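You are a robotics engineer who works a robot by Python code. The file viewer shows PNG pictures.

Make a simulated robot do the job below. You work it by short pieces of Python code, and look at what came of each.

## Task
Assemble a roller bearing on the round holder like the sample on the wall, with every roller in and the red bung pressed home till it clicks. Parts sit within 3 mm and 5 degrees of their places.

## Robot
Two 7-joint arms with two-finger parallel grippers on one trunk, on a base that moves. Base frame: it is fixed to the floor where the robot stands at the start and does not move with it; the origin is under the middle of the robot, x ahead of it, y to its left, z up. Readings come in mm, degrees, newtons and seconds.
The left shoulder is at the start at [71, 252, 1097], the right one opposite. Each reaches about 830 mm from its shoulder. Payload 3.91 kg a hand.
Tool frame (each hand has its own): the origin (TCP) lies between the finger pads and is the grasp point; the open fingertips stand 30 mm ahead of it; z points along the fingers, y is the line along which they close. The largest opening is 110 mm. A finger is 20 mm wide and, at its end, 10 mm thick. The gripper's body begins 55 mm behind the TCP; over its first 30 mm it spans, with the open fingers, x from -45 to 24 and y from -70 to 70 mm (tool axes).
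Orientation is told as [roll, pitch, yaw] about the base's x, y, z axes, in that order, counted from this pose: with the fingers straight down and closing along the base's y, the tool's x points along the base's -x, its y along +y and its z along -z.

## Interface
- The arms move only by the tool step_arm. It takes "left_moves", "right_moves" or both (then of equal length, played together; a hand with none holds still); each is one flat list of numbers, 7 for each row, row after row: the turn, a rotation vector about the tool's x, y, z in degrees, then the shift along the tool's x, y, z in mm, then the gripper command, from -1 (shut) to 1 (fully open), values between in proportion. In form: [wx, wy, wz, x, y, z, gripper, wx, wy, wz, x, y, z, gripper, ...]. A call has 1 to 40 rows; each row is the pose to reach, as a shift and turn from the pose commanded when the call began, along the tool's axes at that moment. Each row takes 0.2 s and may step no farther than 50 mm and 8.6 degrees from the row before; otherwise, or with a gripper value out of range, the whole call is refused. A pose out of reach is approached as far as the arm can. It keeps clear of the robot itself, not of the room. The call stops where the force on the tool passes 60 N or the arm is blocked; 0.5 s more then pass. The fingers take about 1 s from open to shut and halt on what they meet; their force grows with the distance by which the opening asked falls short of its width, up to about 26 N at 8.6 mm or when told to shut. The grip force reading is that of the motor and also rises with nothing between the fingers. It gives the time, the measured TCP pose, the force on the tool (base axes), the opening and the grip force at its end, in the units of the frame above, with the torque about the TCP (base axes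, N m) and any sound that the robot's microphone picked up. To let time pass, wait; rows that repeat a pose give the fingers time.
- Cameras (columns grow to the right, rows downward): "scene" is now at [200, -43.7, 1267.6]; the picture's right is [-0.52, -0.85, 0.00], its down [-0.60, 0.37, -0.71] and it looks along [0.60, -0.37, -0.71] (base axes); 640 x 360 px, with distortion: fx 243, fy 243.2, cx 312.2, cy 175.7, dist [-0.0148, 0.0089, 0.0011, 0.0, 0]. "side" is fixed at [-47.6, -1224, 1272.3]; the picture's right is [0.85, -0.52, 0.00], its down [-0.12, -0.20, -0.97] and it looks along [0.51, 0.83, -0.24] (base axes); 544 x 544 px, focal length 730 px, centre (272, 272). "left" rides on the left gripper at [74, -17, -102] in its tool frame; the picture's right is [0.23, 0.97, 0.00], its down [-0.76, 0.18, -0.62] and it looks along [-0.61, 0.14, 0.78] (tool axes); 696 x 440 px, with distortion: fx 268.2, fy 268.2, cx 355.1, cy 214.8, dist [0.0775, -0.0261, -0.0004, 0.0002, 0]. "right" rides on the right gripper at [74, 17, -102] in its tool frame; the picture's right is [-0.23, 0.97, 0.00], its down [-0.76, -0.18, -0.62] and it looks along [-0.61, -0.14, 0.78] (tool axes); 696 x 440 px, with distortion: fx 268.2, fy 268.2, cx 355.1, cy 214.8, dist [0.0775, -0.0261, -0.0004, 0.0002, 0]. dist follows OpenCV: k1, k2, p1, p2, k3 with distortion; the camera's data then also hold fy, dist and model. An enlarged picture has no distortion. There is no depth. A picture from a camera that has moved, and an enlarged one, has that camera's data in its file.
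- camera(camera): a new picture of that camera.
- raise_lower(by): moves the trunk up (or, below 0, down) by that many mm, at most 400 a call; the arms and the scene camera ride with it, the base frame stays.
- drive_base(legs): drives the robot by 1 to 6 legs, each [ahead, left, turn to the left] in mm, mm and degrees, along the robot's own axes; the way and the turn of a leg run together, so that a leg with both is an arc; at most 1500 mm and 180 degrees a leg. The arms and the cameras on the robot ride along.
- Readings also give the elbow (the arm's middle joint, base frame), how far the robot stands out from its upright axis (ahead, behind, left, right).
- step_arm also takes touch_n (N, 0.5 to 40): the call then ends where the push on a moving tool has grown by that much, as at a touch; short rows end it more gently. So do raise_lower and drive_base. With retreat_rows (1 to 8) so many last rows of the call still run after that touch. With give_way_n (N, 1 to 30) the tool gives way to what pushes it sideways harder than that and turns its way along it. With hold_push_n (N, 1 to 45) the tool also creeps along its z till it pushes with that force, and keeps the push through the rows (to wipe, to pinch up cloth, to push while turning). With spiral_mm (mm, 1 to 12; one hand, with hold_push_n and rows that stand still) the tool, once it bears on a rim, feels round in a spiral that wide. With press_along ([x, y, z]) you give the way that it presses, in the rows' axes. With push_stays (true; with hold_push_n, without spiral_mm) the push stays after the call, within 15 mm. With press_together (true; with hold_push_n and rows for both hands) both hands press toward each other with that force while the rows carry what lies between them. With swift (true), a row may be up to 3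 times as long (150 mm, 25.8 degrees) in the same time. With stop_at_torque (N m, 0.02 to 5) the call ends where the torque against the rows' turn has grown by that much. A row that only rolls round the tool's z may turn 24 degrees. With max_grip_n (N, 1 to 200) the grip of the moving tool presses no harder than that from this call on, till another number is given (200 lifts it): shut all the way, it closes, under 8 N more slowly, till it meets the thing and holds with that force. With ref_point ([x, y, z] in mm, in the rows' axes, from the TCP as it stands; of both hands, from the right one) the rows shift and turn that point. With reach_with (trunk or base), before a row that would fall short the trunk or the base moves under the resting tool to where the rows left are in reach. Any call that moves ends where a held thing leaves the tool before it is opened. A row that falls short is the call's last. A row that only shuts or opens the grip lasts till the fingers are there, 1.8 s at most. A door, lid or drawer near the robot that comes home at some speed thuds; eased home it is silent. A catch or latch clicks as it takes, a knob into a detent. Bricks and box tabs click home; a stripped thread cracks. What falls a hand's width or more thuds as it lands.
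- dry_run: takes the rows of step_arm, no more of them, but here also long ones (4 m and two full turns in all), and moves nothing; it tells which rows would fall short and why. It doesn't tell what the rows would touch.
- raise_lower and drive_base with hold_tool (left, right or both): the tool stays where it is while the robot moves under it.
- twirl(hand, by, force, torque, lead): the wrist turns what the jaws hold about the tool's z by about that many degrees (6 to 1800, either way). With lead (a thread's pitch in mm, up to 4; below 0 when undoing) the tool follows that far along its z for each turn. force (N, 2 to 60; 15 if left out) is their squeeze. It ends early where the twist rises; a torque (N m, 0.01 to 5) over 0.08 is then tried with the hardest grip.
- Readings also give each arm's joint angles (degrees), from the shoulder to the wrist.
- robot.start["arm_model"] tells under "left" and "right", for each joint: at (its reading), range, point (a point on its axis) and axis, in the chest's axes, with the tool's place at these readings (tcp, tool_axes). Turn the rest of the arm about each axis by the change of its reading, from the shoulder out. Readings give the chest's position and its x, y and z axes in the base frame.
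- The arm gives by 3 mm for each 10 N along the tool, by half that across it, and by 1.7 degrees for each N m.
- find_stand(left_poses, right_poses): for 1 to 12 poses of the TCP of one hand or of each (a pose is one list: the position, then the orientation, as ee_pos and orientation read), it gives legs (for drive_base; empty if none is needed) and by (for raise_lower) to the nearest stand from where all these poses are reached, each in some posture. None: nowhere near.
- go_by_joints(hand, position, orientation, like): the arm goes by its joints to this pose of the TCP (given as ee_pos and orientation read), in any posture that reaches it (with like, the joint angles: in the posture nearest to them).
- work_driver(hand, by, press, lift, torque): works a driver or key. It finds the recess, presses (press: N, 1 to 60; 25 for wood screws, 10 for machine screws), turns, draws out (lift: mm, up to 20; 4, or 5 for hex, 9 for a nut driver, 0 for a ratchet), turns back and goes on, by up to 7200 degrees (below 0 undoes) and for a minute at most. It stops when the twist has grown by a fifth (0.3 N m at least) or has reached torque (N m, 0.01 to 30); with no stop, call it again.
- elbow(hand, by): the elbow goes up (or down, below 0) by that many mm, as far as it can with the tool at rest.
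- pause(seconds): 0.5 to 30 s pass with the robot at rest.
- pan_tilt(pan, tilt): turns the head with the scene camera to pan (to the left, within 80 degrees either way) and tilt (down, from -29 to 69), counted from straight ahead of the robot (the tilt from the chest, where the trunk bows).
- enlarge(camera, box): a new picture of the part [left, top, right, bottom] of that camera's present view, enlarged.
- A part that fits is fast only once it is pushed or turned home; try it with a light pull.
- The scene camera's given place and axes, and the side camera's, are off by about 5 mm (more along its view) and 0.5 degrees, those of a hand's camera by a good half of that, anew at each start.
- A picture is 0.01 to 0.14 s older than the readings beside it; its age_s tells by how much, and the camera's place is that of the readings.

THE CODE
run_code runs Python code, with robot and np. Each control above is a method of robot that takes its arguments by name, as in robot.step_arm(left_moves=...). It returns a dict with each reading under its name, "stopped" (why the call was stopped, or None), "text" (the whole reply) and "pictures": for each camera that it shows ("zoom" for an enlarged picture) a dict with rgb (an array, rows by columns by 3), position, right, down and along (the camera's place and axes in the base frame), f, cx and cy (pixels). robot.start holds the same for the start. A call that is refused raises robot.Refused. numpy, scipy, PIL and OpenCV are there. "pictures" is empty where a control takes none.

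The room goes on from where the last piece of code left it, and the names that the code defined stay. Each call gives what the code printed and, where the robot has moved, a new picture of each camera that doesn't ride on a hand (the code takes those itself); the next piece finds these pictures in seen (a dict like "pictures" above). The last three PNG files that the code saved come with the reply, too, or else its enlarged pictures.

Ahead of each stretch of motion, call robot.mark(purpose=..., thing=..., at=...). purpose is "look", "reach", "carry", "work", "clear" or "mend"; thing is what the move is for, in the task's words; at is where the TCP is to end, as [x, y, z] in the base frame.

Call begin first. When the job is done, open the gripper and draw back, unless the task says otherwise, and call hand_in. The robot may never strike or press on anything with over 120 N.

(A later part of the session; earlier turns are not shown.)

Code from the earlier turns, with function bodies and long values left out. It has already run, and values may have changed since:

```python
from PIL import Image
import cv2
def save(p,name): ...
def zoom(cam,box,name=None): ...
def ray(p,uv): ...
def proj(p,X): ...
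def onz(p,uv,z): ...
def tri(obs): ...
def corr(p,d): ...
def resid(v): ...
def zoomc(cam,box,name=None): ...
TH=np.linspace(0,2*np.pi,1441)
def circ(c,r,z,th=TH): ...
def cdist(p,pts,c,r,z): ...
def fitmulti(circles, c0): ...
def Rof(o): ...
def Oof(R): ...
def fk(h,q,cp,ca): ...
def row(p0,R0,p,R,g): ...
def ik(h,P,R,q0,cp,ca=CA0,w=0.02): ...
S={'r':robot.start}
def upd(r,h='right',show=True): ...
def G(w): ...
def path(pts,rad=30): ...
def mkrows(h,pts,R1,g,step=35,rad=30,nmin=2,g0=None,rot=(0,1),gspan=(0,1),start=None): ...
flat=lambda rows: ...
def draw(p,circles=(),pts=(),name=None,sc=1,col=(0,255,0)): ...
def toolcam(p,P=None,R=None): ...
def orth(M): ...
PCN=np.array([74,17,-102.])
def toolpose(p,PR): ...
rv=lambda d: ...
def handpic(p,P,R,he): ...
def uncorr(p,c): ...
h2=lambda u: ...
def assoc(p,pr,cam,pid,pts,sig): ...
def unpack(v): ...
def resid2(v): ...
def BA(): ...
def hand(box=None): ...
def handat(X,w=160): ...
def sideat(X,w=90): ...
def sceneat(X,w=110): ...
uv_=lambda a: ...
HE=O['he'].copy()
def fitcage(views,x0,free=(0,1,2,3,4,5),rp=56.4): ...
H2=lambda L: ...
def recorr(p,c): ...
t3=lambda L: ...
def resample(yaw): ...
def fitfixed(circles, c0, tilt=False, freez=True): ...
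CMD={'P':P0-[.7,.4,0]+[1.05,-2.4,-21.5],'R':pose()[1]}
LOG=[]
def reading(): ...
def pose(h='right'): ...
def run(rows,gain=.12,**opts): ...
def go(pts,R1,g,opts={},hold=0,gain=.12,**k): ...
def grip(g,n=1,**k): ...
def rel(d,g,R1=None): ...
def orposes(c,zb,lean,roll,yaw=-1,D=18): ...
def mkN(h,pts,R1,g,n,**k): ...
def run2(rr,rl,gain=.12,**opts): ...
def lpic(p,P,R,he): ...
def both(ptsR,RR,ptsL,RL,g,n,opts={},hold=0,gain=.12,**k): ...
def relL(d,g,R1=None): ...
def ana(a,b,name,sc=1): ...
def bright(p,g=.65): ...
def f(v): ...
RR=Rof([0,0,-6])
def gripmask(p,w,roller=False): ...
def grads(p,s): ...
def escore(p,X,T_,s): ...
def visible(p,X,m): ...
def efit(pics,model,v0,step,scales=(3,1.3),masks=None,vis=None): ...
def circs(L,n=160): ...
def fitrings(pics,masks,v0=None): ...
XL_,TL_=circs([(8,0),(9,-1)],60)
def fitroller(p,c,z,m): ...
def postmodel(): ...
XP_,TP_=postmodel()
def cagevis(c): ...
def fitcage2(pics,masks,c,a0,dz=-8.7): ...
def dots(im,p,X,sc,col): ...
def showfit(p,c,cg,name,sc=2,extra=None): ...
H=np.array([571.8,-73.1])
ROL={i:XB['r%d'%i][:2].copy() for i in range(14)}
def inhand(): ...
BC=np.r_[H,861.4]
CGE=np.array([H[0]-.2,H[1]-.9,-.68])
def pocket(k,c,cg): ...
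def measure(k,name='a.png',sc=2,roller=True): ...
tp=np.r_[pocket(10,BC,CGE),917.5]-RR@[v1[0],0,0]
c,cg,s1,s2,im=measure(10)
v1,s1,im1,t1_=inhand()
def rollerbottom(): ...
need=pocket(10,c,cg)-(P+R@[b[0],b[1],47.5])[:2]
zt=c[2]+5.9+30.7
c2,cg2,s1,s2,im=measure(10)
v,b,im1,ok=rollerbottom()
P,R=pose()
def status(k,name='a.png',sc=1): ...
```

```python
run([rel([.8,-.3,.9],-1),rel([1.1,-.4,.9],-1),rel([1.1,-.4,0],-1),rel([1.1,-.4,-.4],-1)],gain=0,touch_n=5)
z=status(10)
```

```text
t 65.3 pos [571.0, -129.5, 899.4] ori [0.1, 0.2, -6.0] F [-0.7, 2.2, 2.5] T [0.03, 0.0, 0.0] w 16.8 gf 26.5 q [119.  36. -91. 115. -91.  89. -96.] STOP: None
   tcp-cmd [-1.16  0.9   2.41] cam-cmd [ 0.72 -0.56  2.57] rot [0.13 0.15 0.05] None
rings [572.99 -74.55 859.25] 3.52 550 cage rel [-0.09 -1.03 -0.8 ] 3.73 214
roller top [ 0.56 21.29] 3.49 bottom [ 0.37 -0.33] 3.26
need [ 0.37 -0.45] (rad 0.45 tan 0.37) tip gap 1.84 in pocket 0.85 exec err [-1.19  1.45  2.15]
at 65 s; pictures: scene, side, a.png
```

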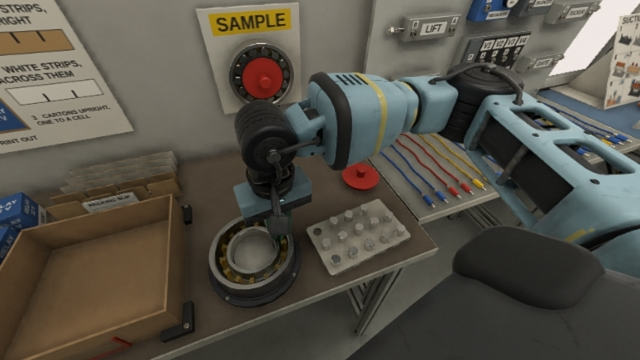

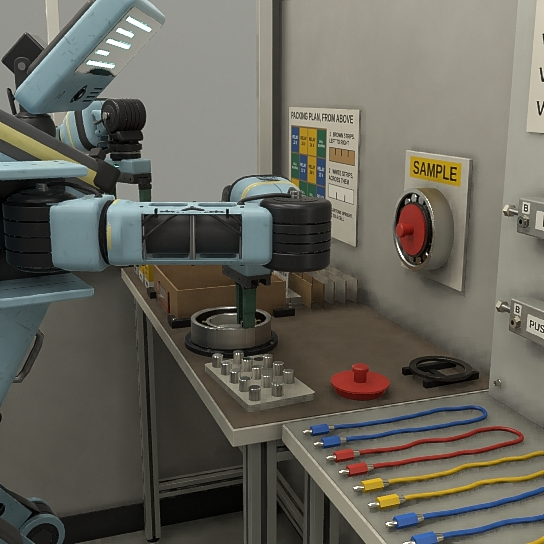

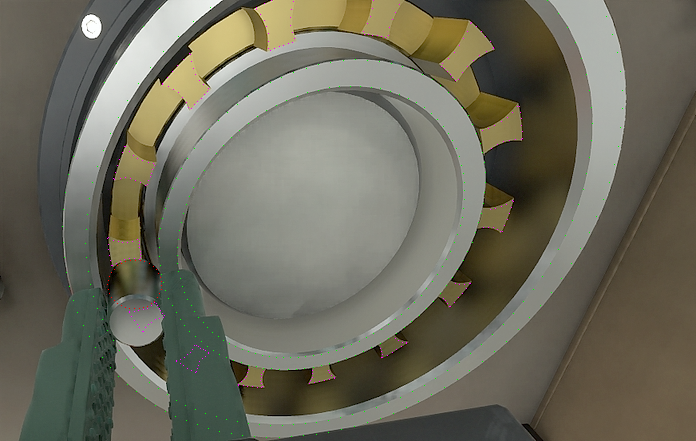

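```python
sv=sideat([571,-135,868],45); draw(bright(sv),name='a.png',sc=2)
cs=sceneat([571,-129,862],60); draw(bright(cs),name='b.png',sc=2)
p=hand([290,105,406,178]); showfit(p,z['c'],z['cg'],'c.png',2,extra=np.r_[circ(z['c'],65.8,z['c'][2]+3.85,TH[::4]),circ(z['c'],65.8,z['c'][2]-32.3,TH[::4])]);
```

```text
at 65 s; pictures: a.png, b.png, c.png
```

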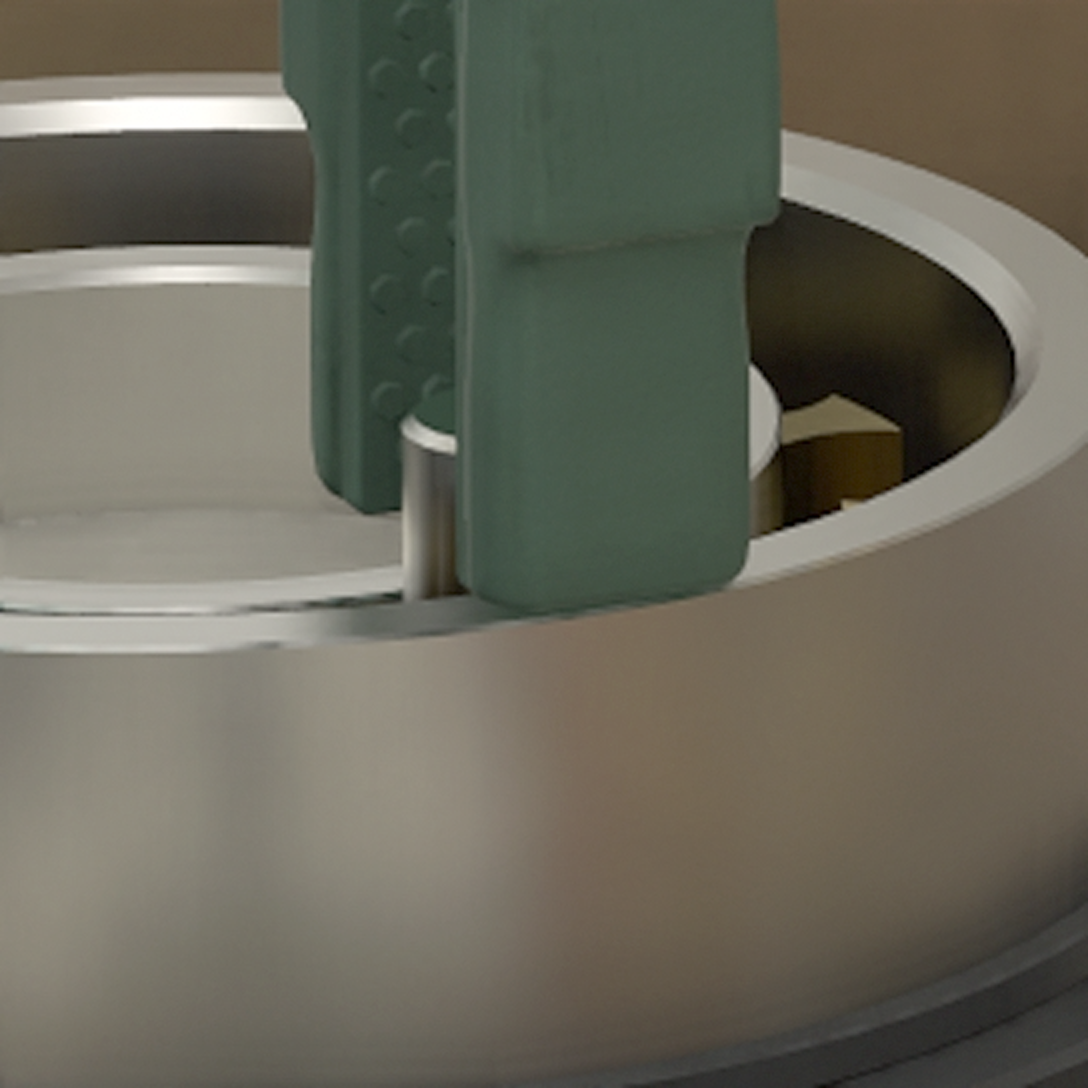

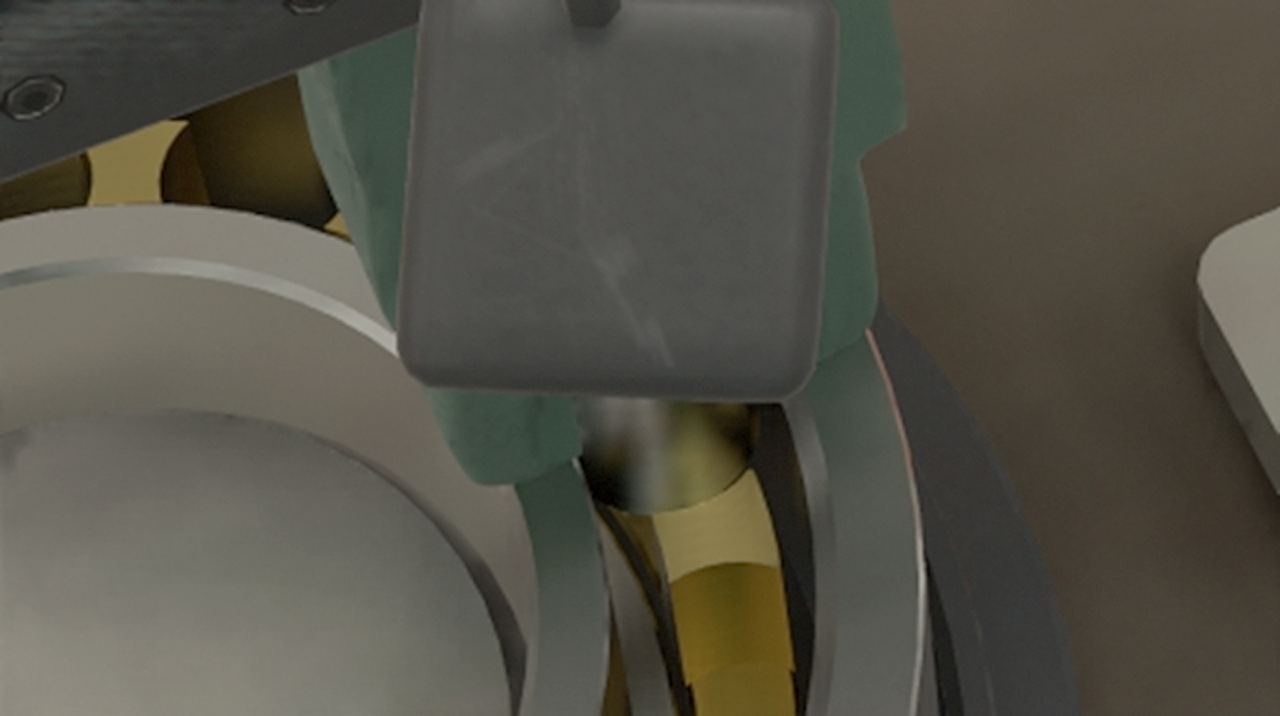

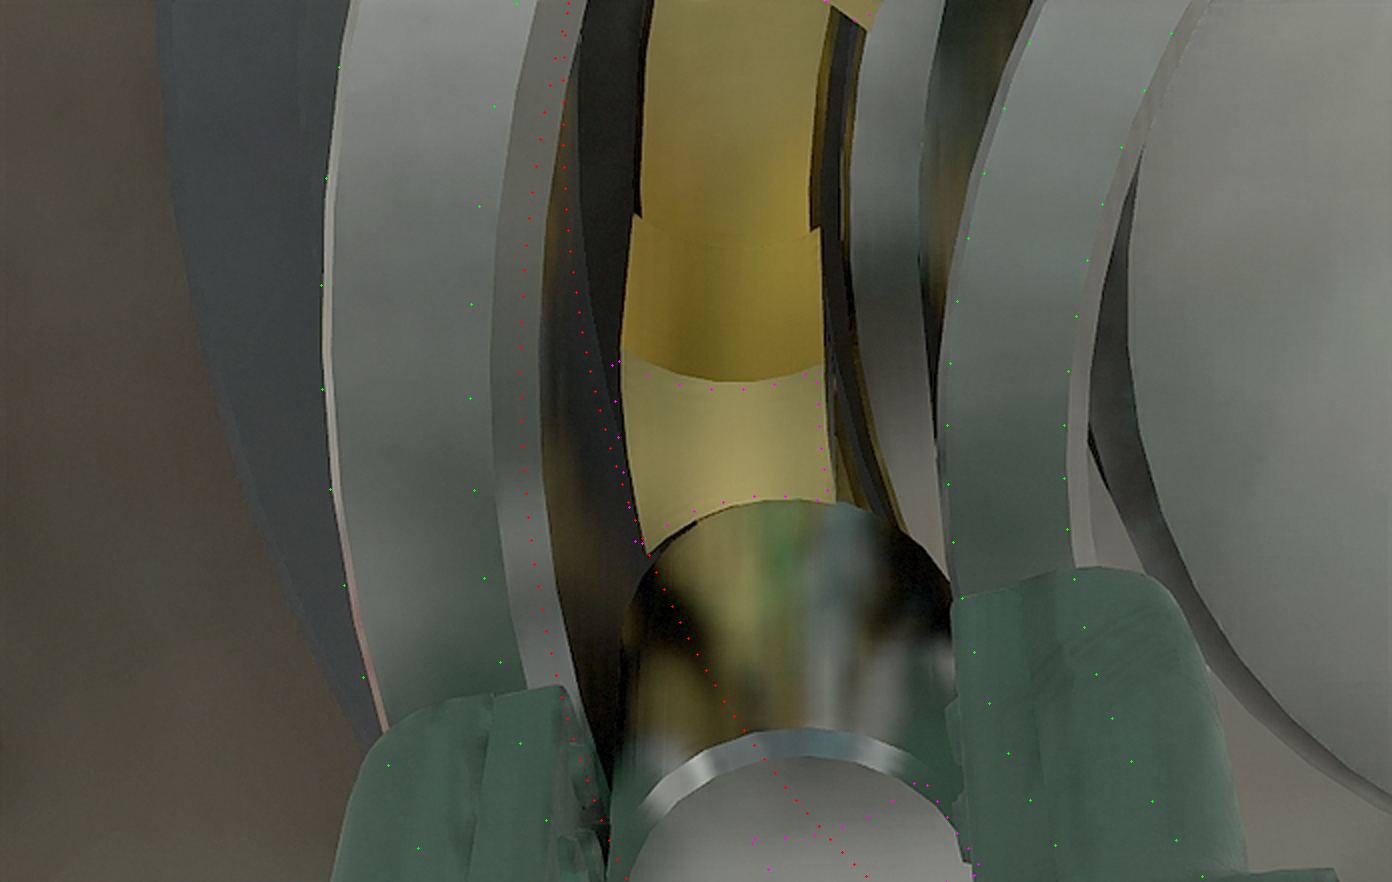

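```python
robot.mark(purpose='clear',thing='roller',at=(CMD['P']+[0,0,1]).tolist())
run([rel([0,.5,.8],G(25)),rel([0,.5,.8],G(25))],gain=0)
c,cg,s1,s2,im=measure(10,'a.png',1,roller=False)
p=hand([280,85,420,174]); draw(bright(p),name='c.png',sc=2)
draw(bright(sceneat([571,-129,862],110)),name='b.png',sc=1);
```

```text
t 66.1 pos [572.7, -129.9, 898.1] ori [0.0, 0.2, -6.0] F [-0.7, 0.8, 2.5] T [0.03, 0.0, 0.0] w 24.7 gf 0.1 q [119.  36. -91. 115. -91.  89. -96.] STOP: None
   tcp-cmd [ 0.54 -0.    0.31] cam-cmd [ 1.25 -1.74  1.73] rot [0.03 0.13 0.04] None
rings [572.4  -73.35 860.12] 3.48 577 cage rel [-0.1  -0.95 -0.75] 3.61 240
at 66 s; pictures: scene, side, a.png, c.png, b.png
```

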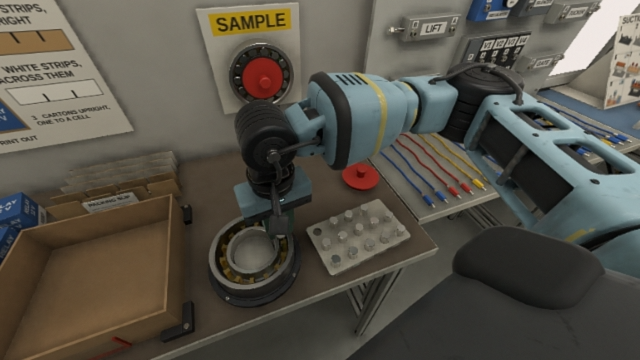

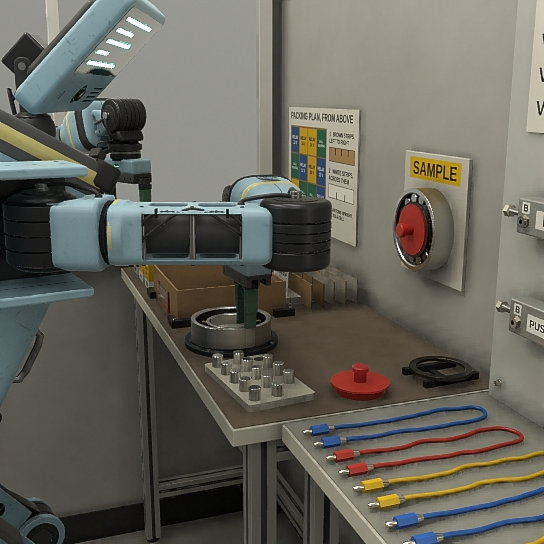

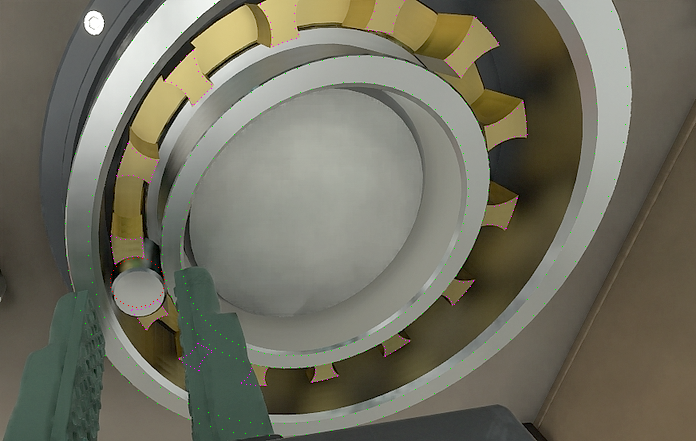

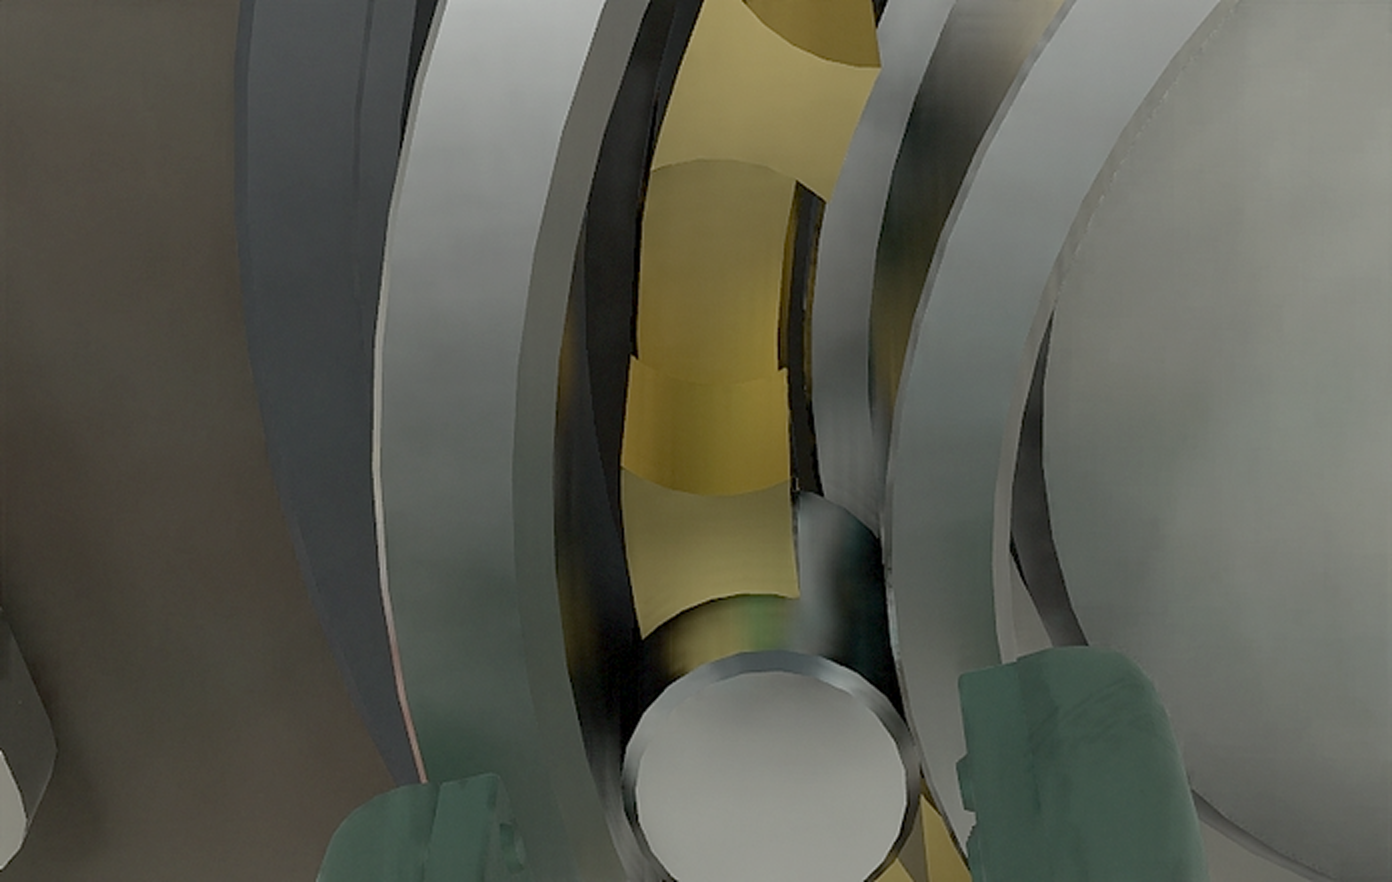

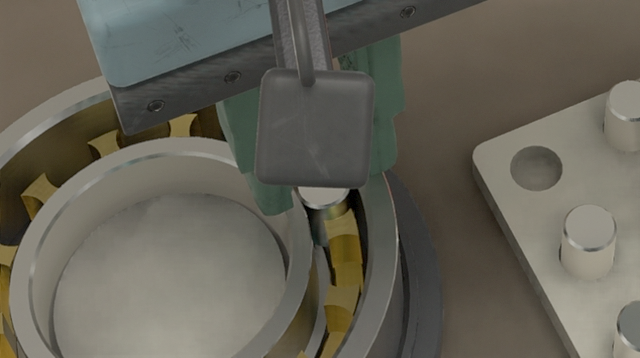

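```python
P,R=pose()
pics=[hand([270,0,480,133]),hand([420,0,630,133]),hand([270,110,480,243]),hand([420,110,630,243])]
def profile(p,c,z,r0,r1,a0,a1,m):
    rs=np.arange(r0,r1,.05); th=np.radians(np.linspace(a0,a1,40)); out=[]
    ok=visible(p,circ(c,r0,z,th),m)&visible(p,circ(c,r1,z,th),m)
    if ok.sum()<15: return None
    th=th[ok]; T_=np.stack([-np.sin(th),np.cos(th),0*th],1)
    s=np.array([escore(p,circ(c,r,z,th),T_,1.0)/len(th) for r in rs])
    pk=[i for i in range(1,len(rs)-1) if s[i]>=s[max(0,i-4):i+5].max() and s[i]>1.5]
    return [(round(float(rs[i]),2),round(float(s[i]),1)) for i in pk]
ms=[gripmask(p,24.7) for p in pics]
for a0 in range(0,360,30):
    for nm,z_,r0,r1 in(('inner',0,39.5,48),('outer',5.9,66,76)):
        for p,m in zip(pics,ms):
            o=profile(p,c,c[2]+z_,r0,r1,a0-10,a0+10,m)
            if o: print(a0,nm,o); break
p=hand([300,105,416,178]); pk=pocket(10,c,cg)
def mod(v):
    X,T_=circs([(v[2],0),(v[3],-(v[3]-v[2]))],90); return X+[v[0],v[1],c[2]-1.1],T_
v=efit([p],mod,np.r_[pk,8,9],[.5,.5,.2,.2],masks=[gripmask(p,24.7)],scales=(4,2,1.2)); print(v, v[0][:2]-pk, np.linalg.norm(v[0][:2]-c[:2]))
im=draw(bright(p)); dots(im,p,mod(v[0])[0],1,(0,255,0)); Image.fromarray(im).save('a.png')
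```

```text
0 inner [(40.75, 2.8), (46.4, 4.8)]
30 inner [(40.75, 3.0), (46.4, 5.2)]
30 outer [(67.8, 1.7), (74.75, 3.5)]
60 inner [(40.7, 2.3), (46.35, 5.3)]
60 outer [(68.0, 1.9), (74.9, 3.9)]
90 inner [(40.75, 2.9), (46.35, 5.5)]
120 inner [(39.6, 3.0), (40.8, 4.0), (46.4, 6.0)]
150 inner [(40.0, 3.0), (40.95, 4.5), (46.55, 5.3), (47.0, 3.0)]
180 inner [(40.25, 1.9), (41.05, 3.9), (46.65, 5.7), (47.1, 2.9)]
210 inner [(41.05, 3.0), (46.7, 4.0), (47.2, 1.5)]
210 outer [(67.45, 6.2), (74.35, 5.9), (75.85, 2.2)]
240 inner [(40.2, 3.3), (41.05, 1.8), (47.1, 3.8)]
240 outer [(67.15, 3.4), (74.4, 5.0)]
300 outer [(66.9, 3.8), (73.85, 3.6)]
330 inner [(40.8, 1.6), (46.4, 5.2), (47.25, 1.5)]
(array([ 571.09, -129.25,    8.72,    8.72]), np.float64(3.970421972884444), np.int64(166)) [-0.48  0.67] 55.91710015403136
at 66 s; pictures: a.png
```

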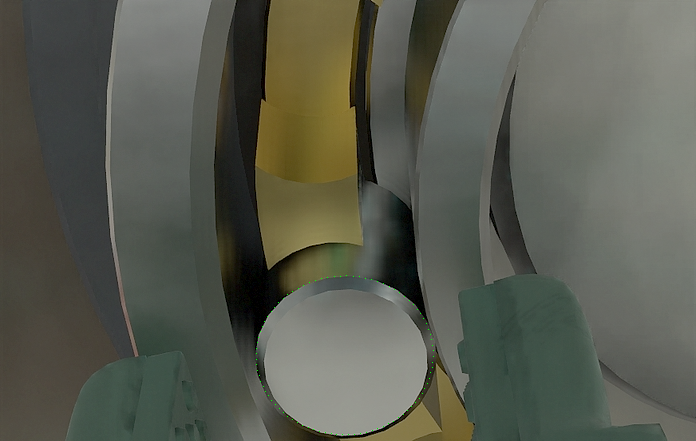

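```python
RINGS=[(40.9,0),(46.52,0),(67.55,5.9),(74.55,5.9)]
XR_,TR_=circs(RINGS,200); isout=(np.arange(len(XR_))>=400)[:,None]
def fitrings5(pics,masks,v0): return efit(pics,lambda v:(XR_+v[:3]+(isout-.5)*np.r_[v[3:5],0],TR_),v0,[1,1,1,.5,.5],masks=masks,scales=(3,1.8,1.1))
o=fitrings5(pics,ms,np.r_[c,0,.6]); print(o); c5=o[0]
sfull=sideat([572,-73,862],90); os_=efit([sfull],lambda v:(XR_+[H[0]+.85*v[0],H[1]-.52*v[0],v[1]]+(isout-.5)*np.r_[c5[3:5],0],TR_),[0,862],[1,1],masks=[gripmask(sfull,0)],scales=(3,1.5,1)); print(os_)
cside=np.array([H[0]+.85*os_[0][0],H[1]-.52*os_[0][0],os_[0][1]])
Pprev=LOG[-2][0]; Rprev=LOG[-2][1]; cprev=z['c']+(c5[:3]-c); off=cside-cprev; camt=PCN+HE[:3]
im=draw(bright(sv),sc=2)
dots(im,sv,XR_+cside+(isout-.5)*np.r_[c5[3:5],0],2,(0,255,0))
for s_,col in((1,(255,0,0)),(.975,(0,255,255))):
    X=circ((z['v'][0],0),9,z['v'][1]+1,TH[::20]); X=camt+(X-camt)*s_; dots(im,sv,Pprev+X@Rprev.T+off,2,col)
X=np.array([[x_,y_,30] for x_ in np.linspace(-10,10,15) for y_ in(-18.4,-8.4,8.4)]); dots(im,sv,Pprev+X@Rprev.T+off,2,(255,255,0))
Image.fromarray(im[250:750,250:900]).resize((1300,1000)).save('a.png')
```

```text
(array([572.25, -73.2 , 860.14,  -0.02,   0.67]), np.float64(3.775150938754566), np.int64(722))
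(array([  0.07, 862.49]), np.float64(3.245454242517817), np.int64(800))
at 66 s; pictures: a.png
```

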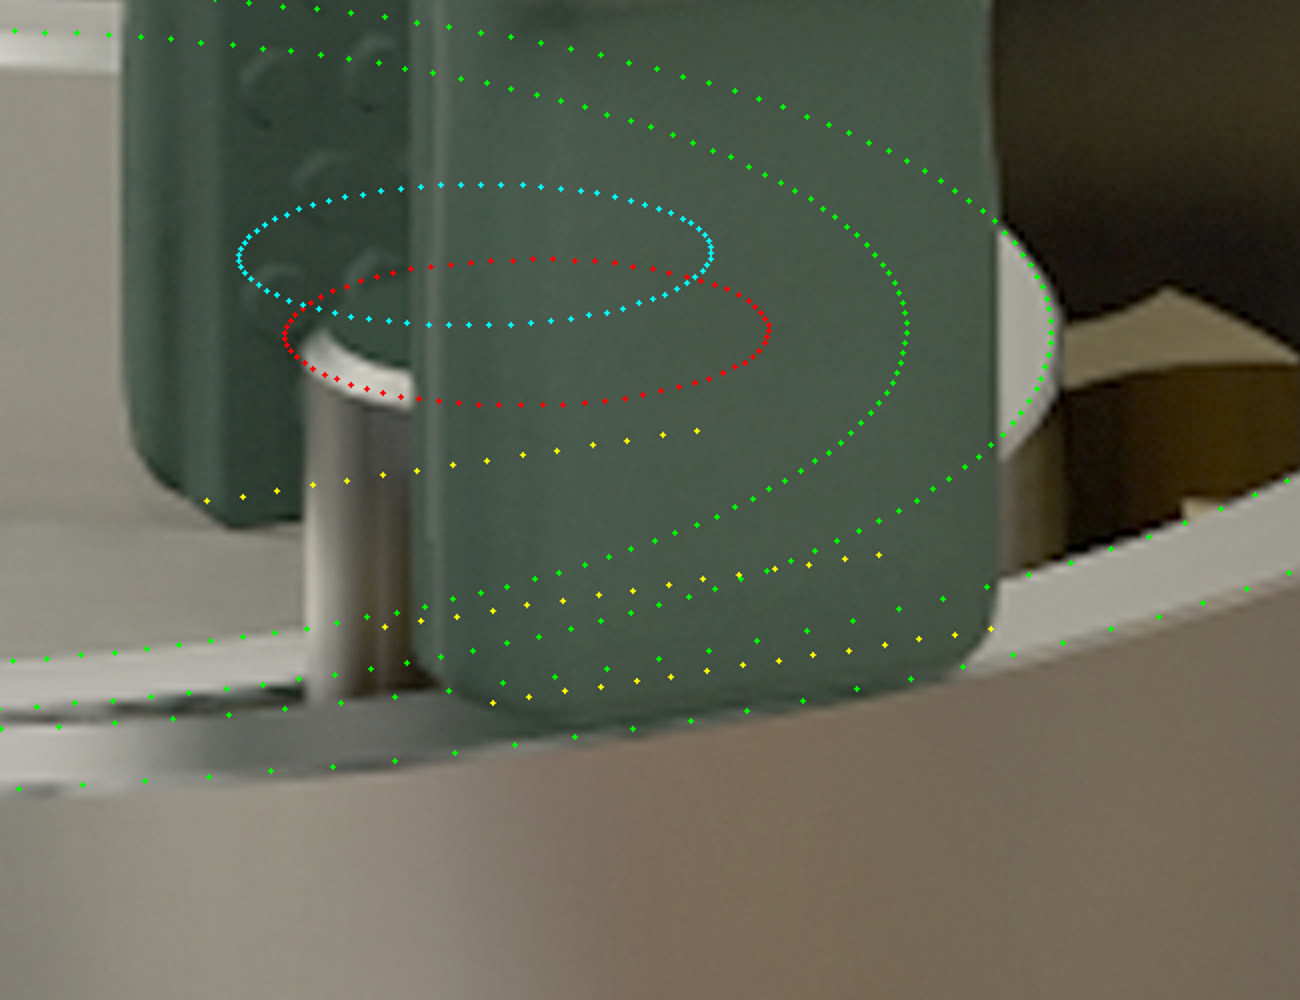

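```python
ZG=871.7; ECC=np.array([0,.67]); BC=np.array([571.7,-73.6,861.0]); CGREL=np.array([0,-1.1]); CGA=-.78
def measure(k,name=None,sc=1,roller=True):
    P,R=pose(); w=S['r']['right_gripper_width']
    U=proj(hand(),circ(BC,76,867,TH[::20])); U=U[((circ(BC,76,867,TH[::20])-hand()['position'])@hand()['along'])>60]
    x0,x1=np.clip([U[:,0].min(),U[:,0].max()],90,620); y0,y1=np.clip([U[:,1].min(),U[:,1].max()],0,275)
    p=hand([x0,y0,x1,y1]); m=[gripmask(p,w,roller)]
    XE=XR_+(isout-.5)*np.r_[ECC,0]
    c,s1,N1=efit([p],lambda v:(XE+v,TR_),BC,[1,1,1],masks=m,scales=(4,2,1.2))
    cg,s2,N2=efit([p],lambda v:(XP_@rv([0,0,v[2]]).T+[v[0],v[1],c[2]-8.7],TP_@rv([0,0,v[2]]).T),np.r_[c[:2]+CGREL,CGA],[.7,.7,.7],masks=m,vis=cagevis(c),scales=(3,1.8,1.2))
    e5=fitrings5([p],m,np.r_[c,ECC])[0]
    print('rings',c,round(s1,2),N1,'ecc',e5[3:],'cage rel',cg-[c[0],c[1],0],round(s2,2),N2)
    im=showfit(p,c,cg,name,sc,extra=circ(pocket(k,c,cg),9,c[2]-8.7,TH[::40])); S['mp']=p; S['ecc']=e5[3:]
    return c,cg,s1,s2,im
def pocket(k,c,cg):
    a=cg[2]+180/14+k*360/14; e=uv_(a); p=cg[:2]+56.35*e
    return p+e*(56.3-np.linalg.norm(p-c[:2]))*.9
def rollerbottom():
    v,s,im,t=inhand()
    th=np.linspace(-1.25,1.2,60); X=circ((0,0),9,v[1]+25,th); T_=np.stack([-np.sin(th),np.cos(th),0*th],1)
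    b,sb,N=efit([t],lambda u:(X+[u[0],u[1],0],T_),[v[0]-.1,-.1],[.4,.4],masks=[np.ones(t['rgb'].shape[:2],np.uint8)],scales=(4,2,1.2))
    dots(im,t,X+[b[0],b[1],0],1,(0,255,255)); print('roller top',v,round(s,2),'bottom',b,round(sb,2))
    return v,b,im,not(abs(b[0]-v[0])>1.2 or abs(b[1])>1.3)
def status(k,name=None,sc=1,prev=None):
    c,cg,s1,s2,im=measure(k,name,sc); v,b,im1,ok=rollerbottom(); P,R=pose()
    if prev is not None and np.abs(v-prev['v']).max()<.8: b=prev['b']; ok=True
    need=pocket(k,c,cg)-(P+R@[b[0]-.7,b[1]*.7-.15,48.9])[:2]; gap=P[2]-31.85-c[2]-5.9; inp=c[2]-8.7-(P[2]-v[1]-27.2)
    e=uv_(cg[2]+180/14+k*360/14)
    print('NEED',need,'(rad %.2f tan %.2f)'%(need@e,need@[-e[1],e[0]]),'tip gap %.2f in pocket %.2f'%(gap,inp),'exec err',BC-c)
    return dict(c=c,cg=cg,need=need,gap=gap,inp=inp,ok=ok and s1>2.8 and s2>2.4,v=v,b=b,im=im,im1=im1,e=e,tan=need@[-e[1],e[0]])
def fetch(i):
    P,R=pose(); g=np.r_[ROL[i]+TOFF[:2],ZG+TOFF[2]]
    robot.mark(purpose='reach',thing='roller',at=g.tolist())
    rows=mkrows('right',[[P[0],P[1],916],[g[0],g[1],912],g],None,G(27),step=42,rad=[9,20])
    run(rows+[rows[-1][:6]+[G(27)],rows[-1][:6]+[-1]],gain=0)
    v,s,im,t=inhand(); w=S['r']['right_gripper_width']; print('in hand',v,round(s,2))
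    return v,(15.5<w<18.5 and abs(v[0])<3.5 and 20<v[1]<24.6 and not S['r']['stopped']),im
def carry(k,v):
    P,R=pose(); tp=np.r_[pocket(k,BC,np.r_[BC[:2]+CGREL,CGA]),0]-R@[v[0]-.8,-.3,48.9]; tp[2]=BC[2]+5.9+v[1]+27.2+2.5
    robot.mark(purpose='carry',thing='roller',at=[tp[0],tp[1],BC[2]+38.3])
    go([[P[0],P[1],928],[tp[0],tp[1],928],tp],None,-1,step=38,rad=[26,12],gain=0)
def insert(z,wt=.5,stop=.5):
    P,R=pose(); ee=BC-z['c']; need=z['need']+(1-wt)*ee[:2]; zt=P[2]-z['gap']+stop+(1-wt)*ee[2]
    go([P+np.r_[need,-3],np.r_[P[:2]+need,zt]],None,-1,step=6,rad=2,gain=0,opts=dict(touch_n=5))
def tile(ims,name,n=2):
    hh=max(i.shape[0] for i in ims); ww=max(i.shape[1] for i in ims)
    ims=[np.pad(i,((0,hh-i.shape[0]),(0,ww-i.shape[1]),(0,0))) for i in ims]; ims+=[0*ims[0]]*((-len(ims))%n)
    Image.fromarray(np.vstack([np.hstack(ims[j:j+n]) for j in range(0,len(ims),n)])).save(name)
TOFF=np.array([-.2,0,0.]); done={10:10}
v,ok,im0=fetch(11); ims=[im0]
if ok:
    carry(11,v); z1_=status(11); ims+=[z1_['im'],z1_['im1']]
    if z1_['ok'] and np.abs(z1_['need']).max()<3.5:
        insert(z1_); z2_=status(11,prev=z1_); ims+=[z2_['im']]
tile(ims,'a.png')
```

```text
t 68.2 pos [550.5, -239.1, 872.1] ori [0.0, 0.2, -6.1] F [0.1, -2.3, 0.1] T [-0.08, 0.05, -0.02] w 16.8 gf 25.6 q [ 117.   56.  -92.  123.  -94.   87. -106.] STOP: None
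   tcp-cmd [0.05 2.14 0.4 ] cam-cmd [-0.35  1.53  0.49] rot [-0.06  0.11 -0.06] [0.08, -0.95, 0.51]
in hand [-0.48 23.51] 3.22
t 70.0 pos [595.2, -122.8, 920.7] ori [0.0, 0.2, -6.1] F [-0.2, 1.2, 0.2] T [0.0, 0.02, 0.0] w 16.8 gf 26.0 q [120.  34. -89. 109. -89.  91. -99.] STOP: None
   tcp-cmd [1.38 1.71 0.59] cam-cmd [1.65 0.28 2.08] rot [ 0.04  0.08 -0.05] None
rings [570.08 -73.58 861.16] 4.29 512 ecc [0.02 0.63] cage rel [ 0.15 -1.01 -0.66] 3.97 186
roller top [-0.43 23.4 ] 2.88 bottom [-0.45 -1.13] 3.31
NEED [-1.16  0.77] (rad -1.18 tan -0.73) tip gap 21.20 in pocket -17.05 exec err [ 1.62 -0.02 -0.16]
t 71.6 pos [594.2, -123.4, 900.4] ori [0.1, 0.1, -6.1] F [0.8, 0.3, 0.1] T [0.03, -0.01, -0.04] w 16.7 gf 26.1 q [118.  34. -90. 109. -91.  90. -99.] STOP: None
   tcp-cmd [0.74 0.35 1.07] cam-cmd [0.75 0.26 0.08] rot [ 0.1   0.04 -0.1 ] None
rings [571.08 -73.3  860.58] 4.25 482 ecc [-0.04  0.63] cage rel [ 0.03 -0.97 -0.65] 3.92 161
roller top [-0.39 23.17] 3.06 bottom [-0.78 -1.12] 2.18
NEED [0.12 0.27] (rad -0.19 tan 0.22) tip gap 1.00 in pocket 2.92 exec err [ 0.62 -0.3   0.42]
at 72 s; pictures: scene, side, a.png
```

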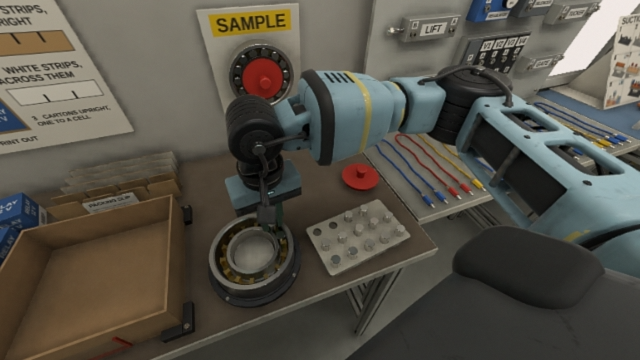

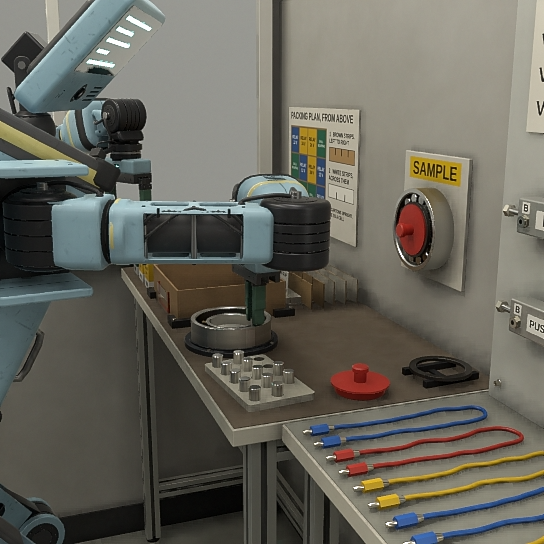

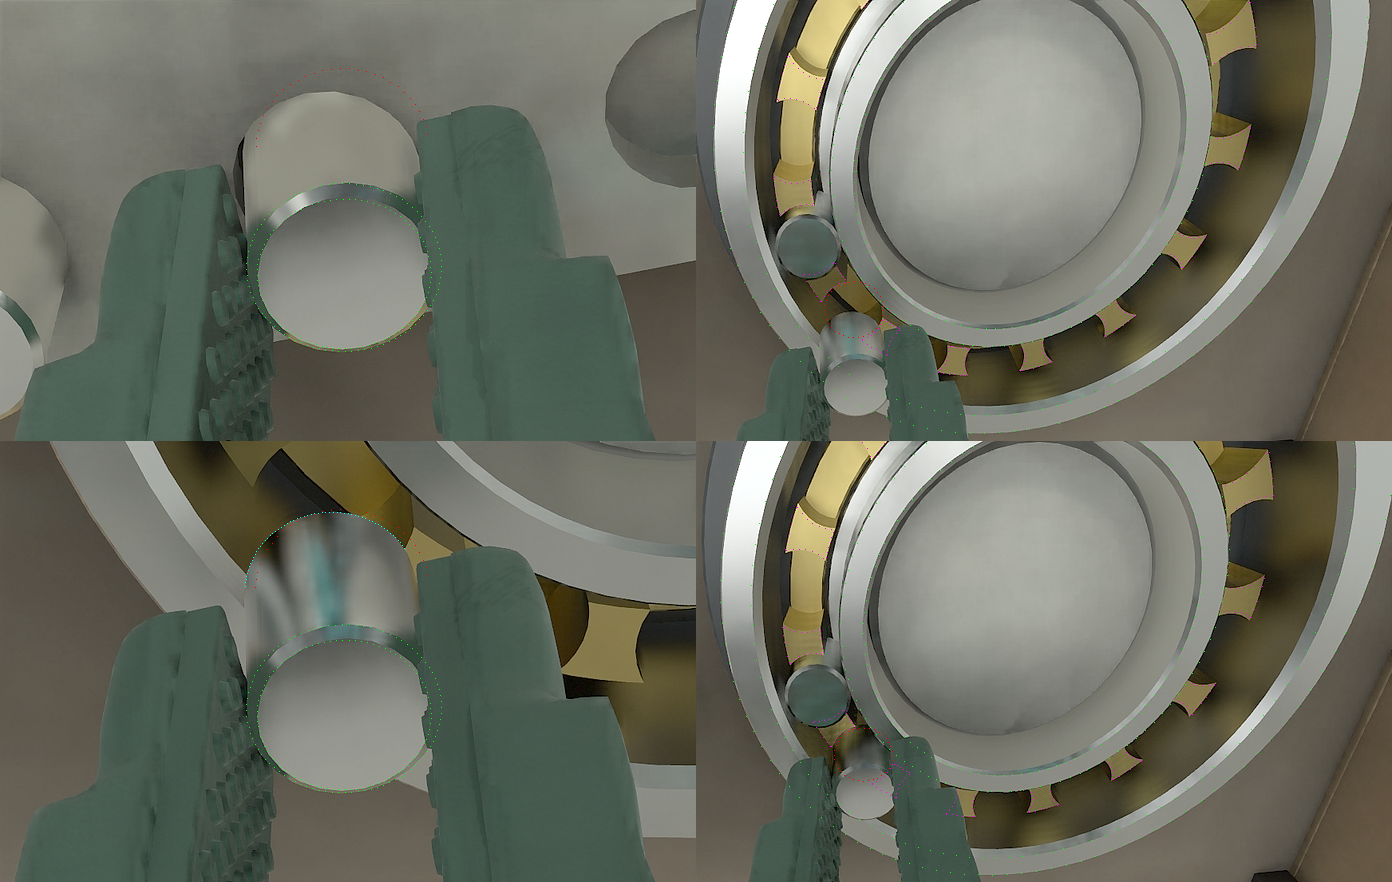

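```python
def release(k,z):
    robot.mark(purpose='clear',thing='roller',at=CMD['P'].tolist())
    grip(G(27),1)
    p=hand([300,112,416,185]); pk=pocket(k,z['c'],z['cg']); m=gripmask(p,27)
    v,s,N=fitroller(p,pk,z['c'][2]-1.1,m); ok=np.linalg.norm(v-pk)<1.5 and s>2.4
    print('seated?',v-pk,round(s,2),ok); im=draw(bright(p)); dots(im,p,XL_+[v[0],v[1],z['c'][2]-1.1],1,(0,255,0))
    return ok,im
def learn(z):
    global CGA,CGREL,ECC,BC
    CGA=z['cg'][2]; CGREL=z['cg'][:2]-z['c'][:2]; ECC=.5*ECC+.5*S['ecc']; BC=BC+.3*(z['c']-BC)
def cycle(i,k):
    global TOFF
    print('=== roller',i,'pocket',k)
    v,ok,im0=fetch(i); S['v']=v; IMS.append(im0[40:400,130:570])
    if not ok: return False
    carry(k,v); a=status(k); S['a']=a; IMS.append(a['im1'][40:400,130:570])
    TOFF=TOFF+[-.4*a['v'][0],.5*a['b'][1],-.4*(a['v'][1]-22.8)]
    if not(a['ok'] and np.abs(a['need']).max()<3.5 and not S['r']['stopped']): IMS.append(a['im']); return False
    insert(a); b=status(k,prev=a); S['b']=b; IMS.append(cv2.resize(b['im'],None,fx=.63,fy=.63,interpolation=cv2.INTER_AREA))
    if not(b['ok'] and b['inp']>1.6 and abs(b['tan'])<1.1 and not S['r']['stopped']): return False
    learn(b); ok,im=release(k,b); IMS.append(im[40:400,130:570])
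    if ok: done[k]=i
    return ok
TOFF=np.array([.1,-1.1,-.4]); IMS=[]
learn(z2_); ok,im=release(11,z2_); Image.fromarray(im).save('b.png')
if ok:
    done[11]=11
    for i,k in((12,12),(13,13)):
        if not cycle(i,k): break
    tile(IMS,'a.png',4)
print(done,TOFF)
```

```text
t 72.6 pos [594.1, -123.4, 900.2] ori [0.1, 0.1, -6.1] F [-0.3, 0.4, 0.0] T [0.0, 0.01, -0.01] w 26.8 gf 0.1 q [118.  34. -90. 109. -91.  90. -99.] STOP: None
   tcp-cmd [0.64 0.35 0.87] cam-cmd [0.63 0.27 0.07] rot [ 0.1   0.05 -0.1 ] [0.33, 0.09, -0.11]
seated? [ 0.09 -0.21] 4.01 True
=== roller 12 pocket 12
t 75.1 pos [547.4, -278.9, 871.0] ori [0.1, 0.1, -6.0] F [-0.6, 0.5, -0.3] T [0.01, 0.0, -0.01] w 16.4 gf 26.2 q [ 113.   62.  -90.  124.  -96.   87. -113.] STOP: None
   tcp-cmd [-0.03  0.54 -0.3 ] cam-cmd [-0.52 -0.09  0.35] rot [0.11 0.   0.01] [-0.09, -0.04, -0.24]
in hand [ 0.16 21.31] 2.89
t 77.5 pos [615.1, -110.9, 917.9] ori [0.1, 0.1, -6.0] F [0.0, 0.0, -0.6] T [-0.02, 0.01, 0.03] w 16.4 gf 26.4 q [ 120.   30.  -89.  104.  -89.   91. -101.] STOP: None
   tcp-cmd [ 0.99 -1.55  0.12] cam-cmd [ 0.3  -0.8   0.98] rot [ 0.18  0.05 -0.02] None
rings [571.48 -72.67 860.34] 4.19 472 ecc [0.03 0.65] cage rel [ 0.14 -0.9  -0.68] 4.45 188
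roller top [ 0.18 21.2 ] 2.7 bottom [-0.01  0.12] 3.74
NEED [-0.07  0.68] (rad -0.49 tan 0.48) tip gap 19.69 in pocket -17.74 exec err [ 0.04 -0.84  0.53]
t 79.0 pos [613.2, -107.9, 900.5] ori [0.0, 0.0, -6.1] F [0.9, -0.8, -0.8] T [-0.03, -0.03, -0.02] w 16.4 gf 25.9 q [ 119.   30.  -90.  104.  -91.   90. -101.] STOP: None
   tcp-cmd [-0.86  1.19  1.64] cam-cmd [0.69 0.2  0.87] rot [ 0.03 -0.03 -0.07] None
rings [571.65 -73.49 860.99] 4.34 448 ecc [-0.09  0.69] cage rel [ 0.2  -0.95 -0.74] 4.22 164
roller top [ 0.19 21.2 ] 2.7 bottom [-0.75 -1.02] 2.3
NEED [ 0.13 -0.44] (rad 0.38 tan -0.26) tip gap 0.11 in pocket 1.84 exec err [-0.14 -0.02 -0.12]
t 79.5 pos [613.0, -107.4, 900.5] ori [0.1, 0.0, -6.0] F [-0.9, 1.2, 1.9] T [-0.01, -0.01, -0.01] w 26.3 gf 0.0 q [ 119.   30.  -90.  104.  -91.   90. -101.] STOP: None
   tcp-cmd [-1.06  1.69  1.64] cam-cmd [0.53 0.84 0.85] rot [ 0.11 -0.04  0.  ] [-0.05, 0.51, 1.71]
seated? [-0.18 -0.53] 3.96 True
=== roller 13 pocket 13
t 82.3 pos [542.0, -315.9, 875.8] ori [0.0, 0.1, -6.0] F [-0.3, 0.1, -0.3] T [0.05, 0.0, -0.02] w 16.6 gf 25.7 q [ 115.   68.  -90.  124.  -94.   87. -119.] STOP: None
   tcp-cmd [-0.6   1.64  3.86] cam-cmd [0.39 0.64 3.51] rot [0.12 0.07 0.03] [0.19, -0.17, 0.09]
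in hand [ 0.91 25.07] 3.0
{10: 10, 11: 11, 12: 12} [ 0.03 -1.04  0.24]
at 82 s; pictures: scene, side, b.png, a.png
```

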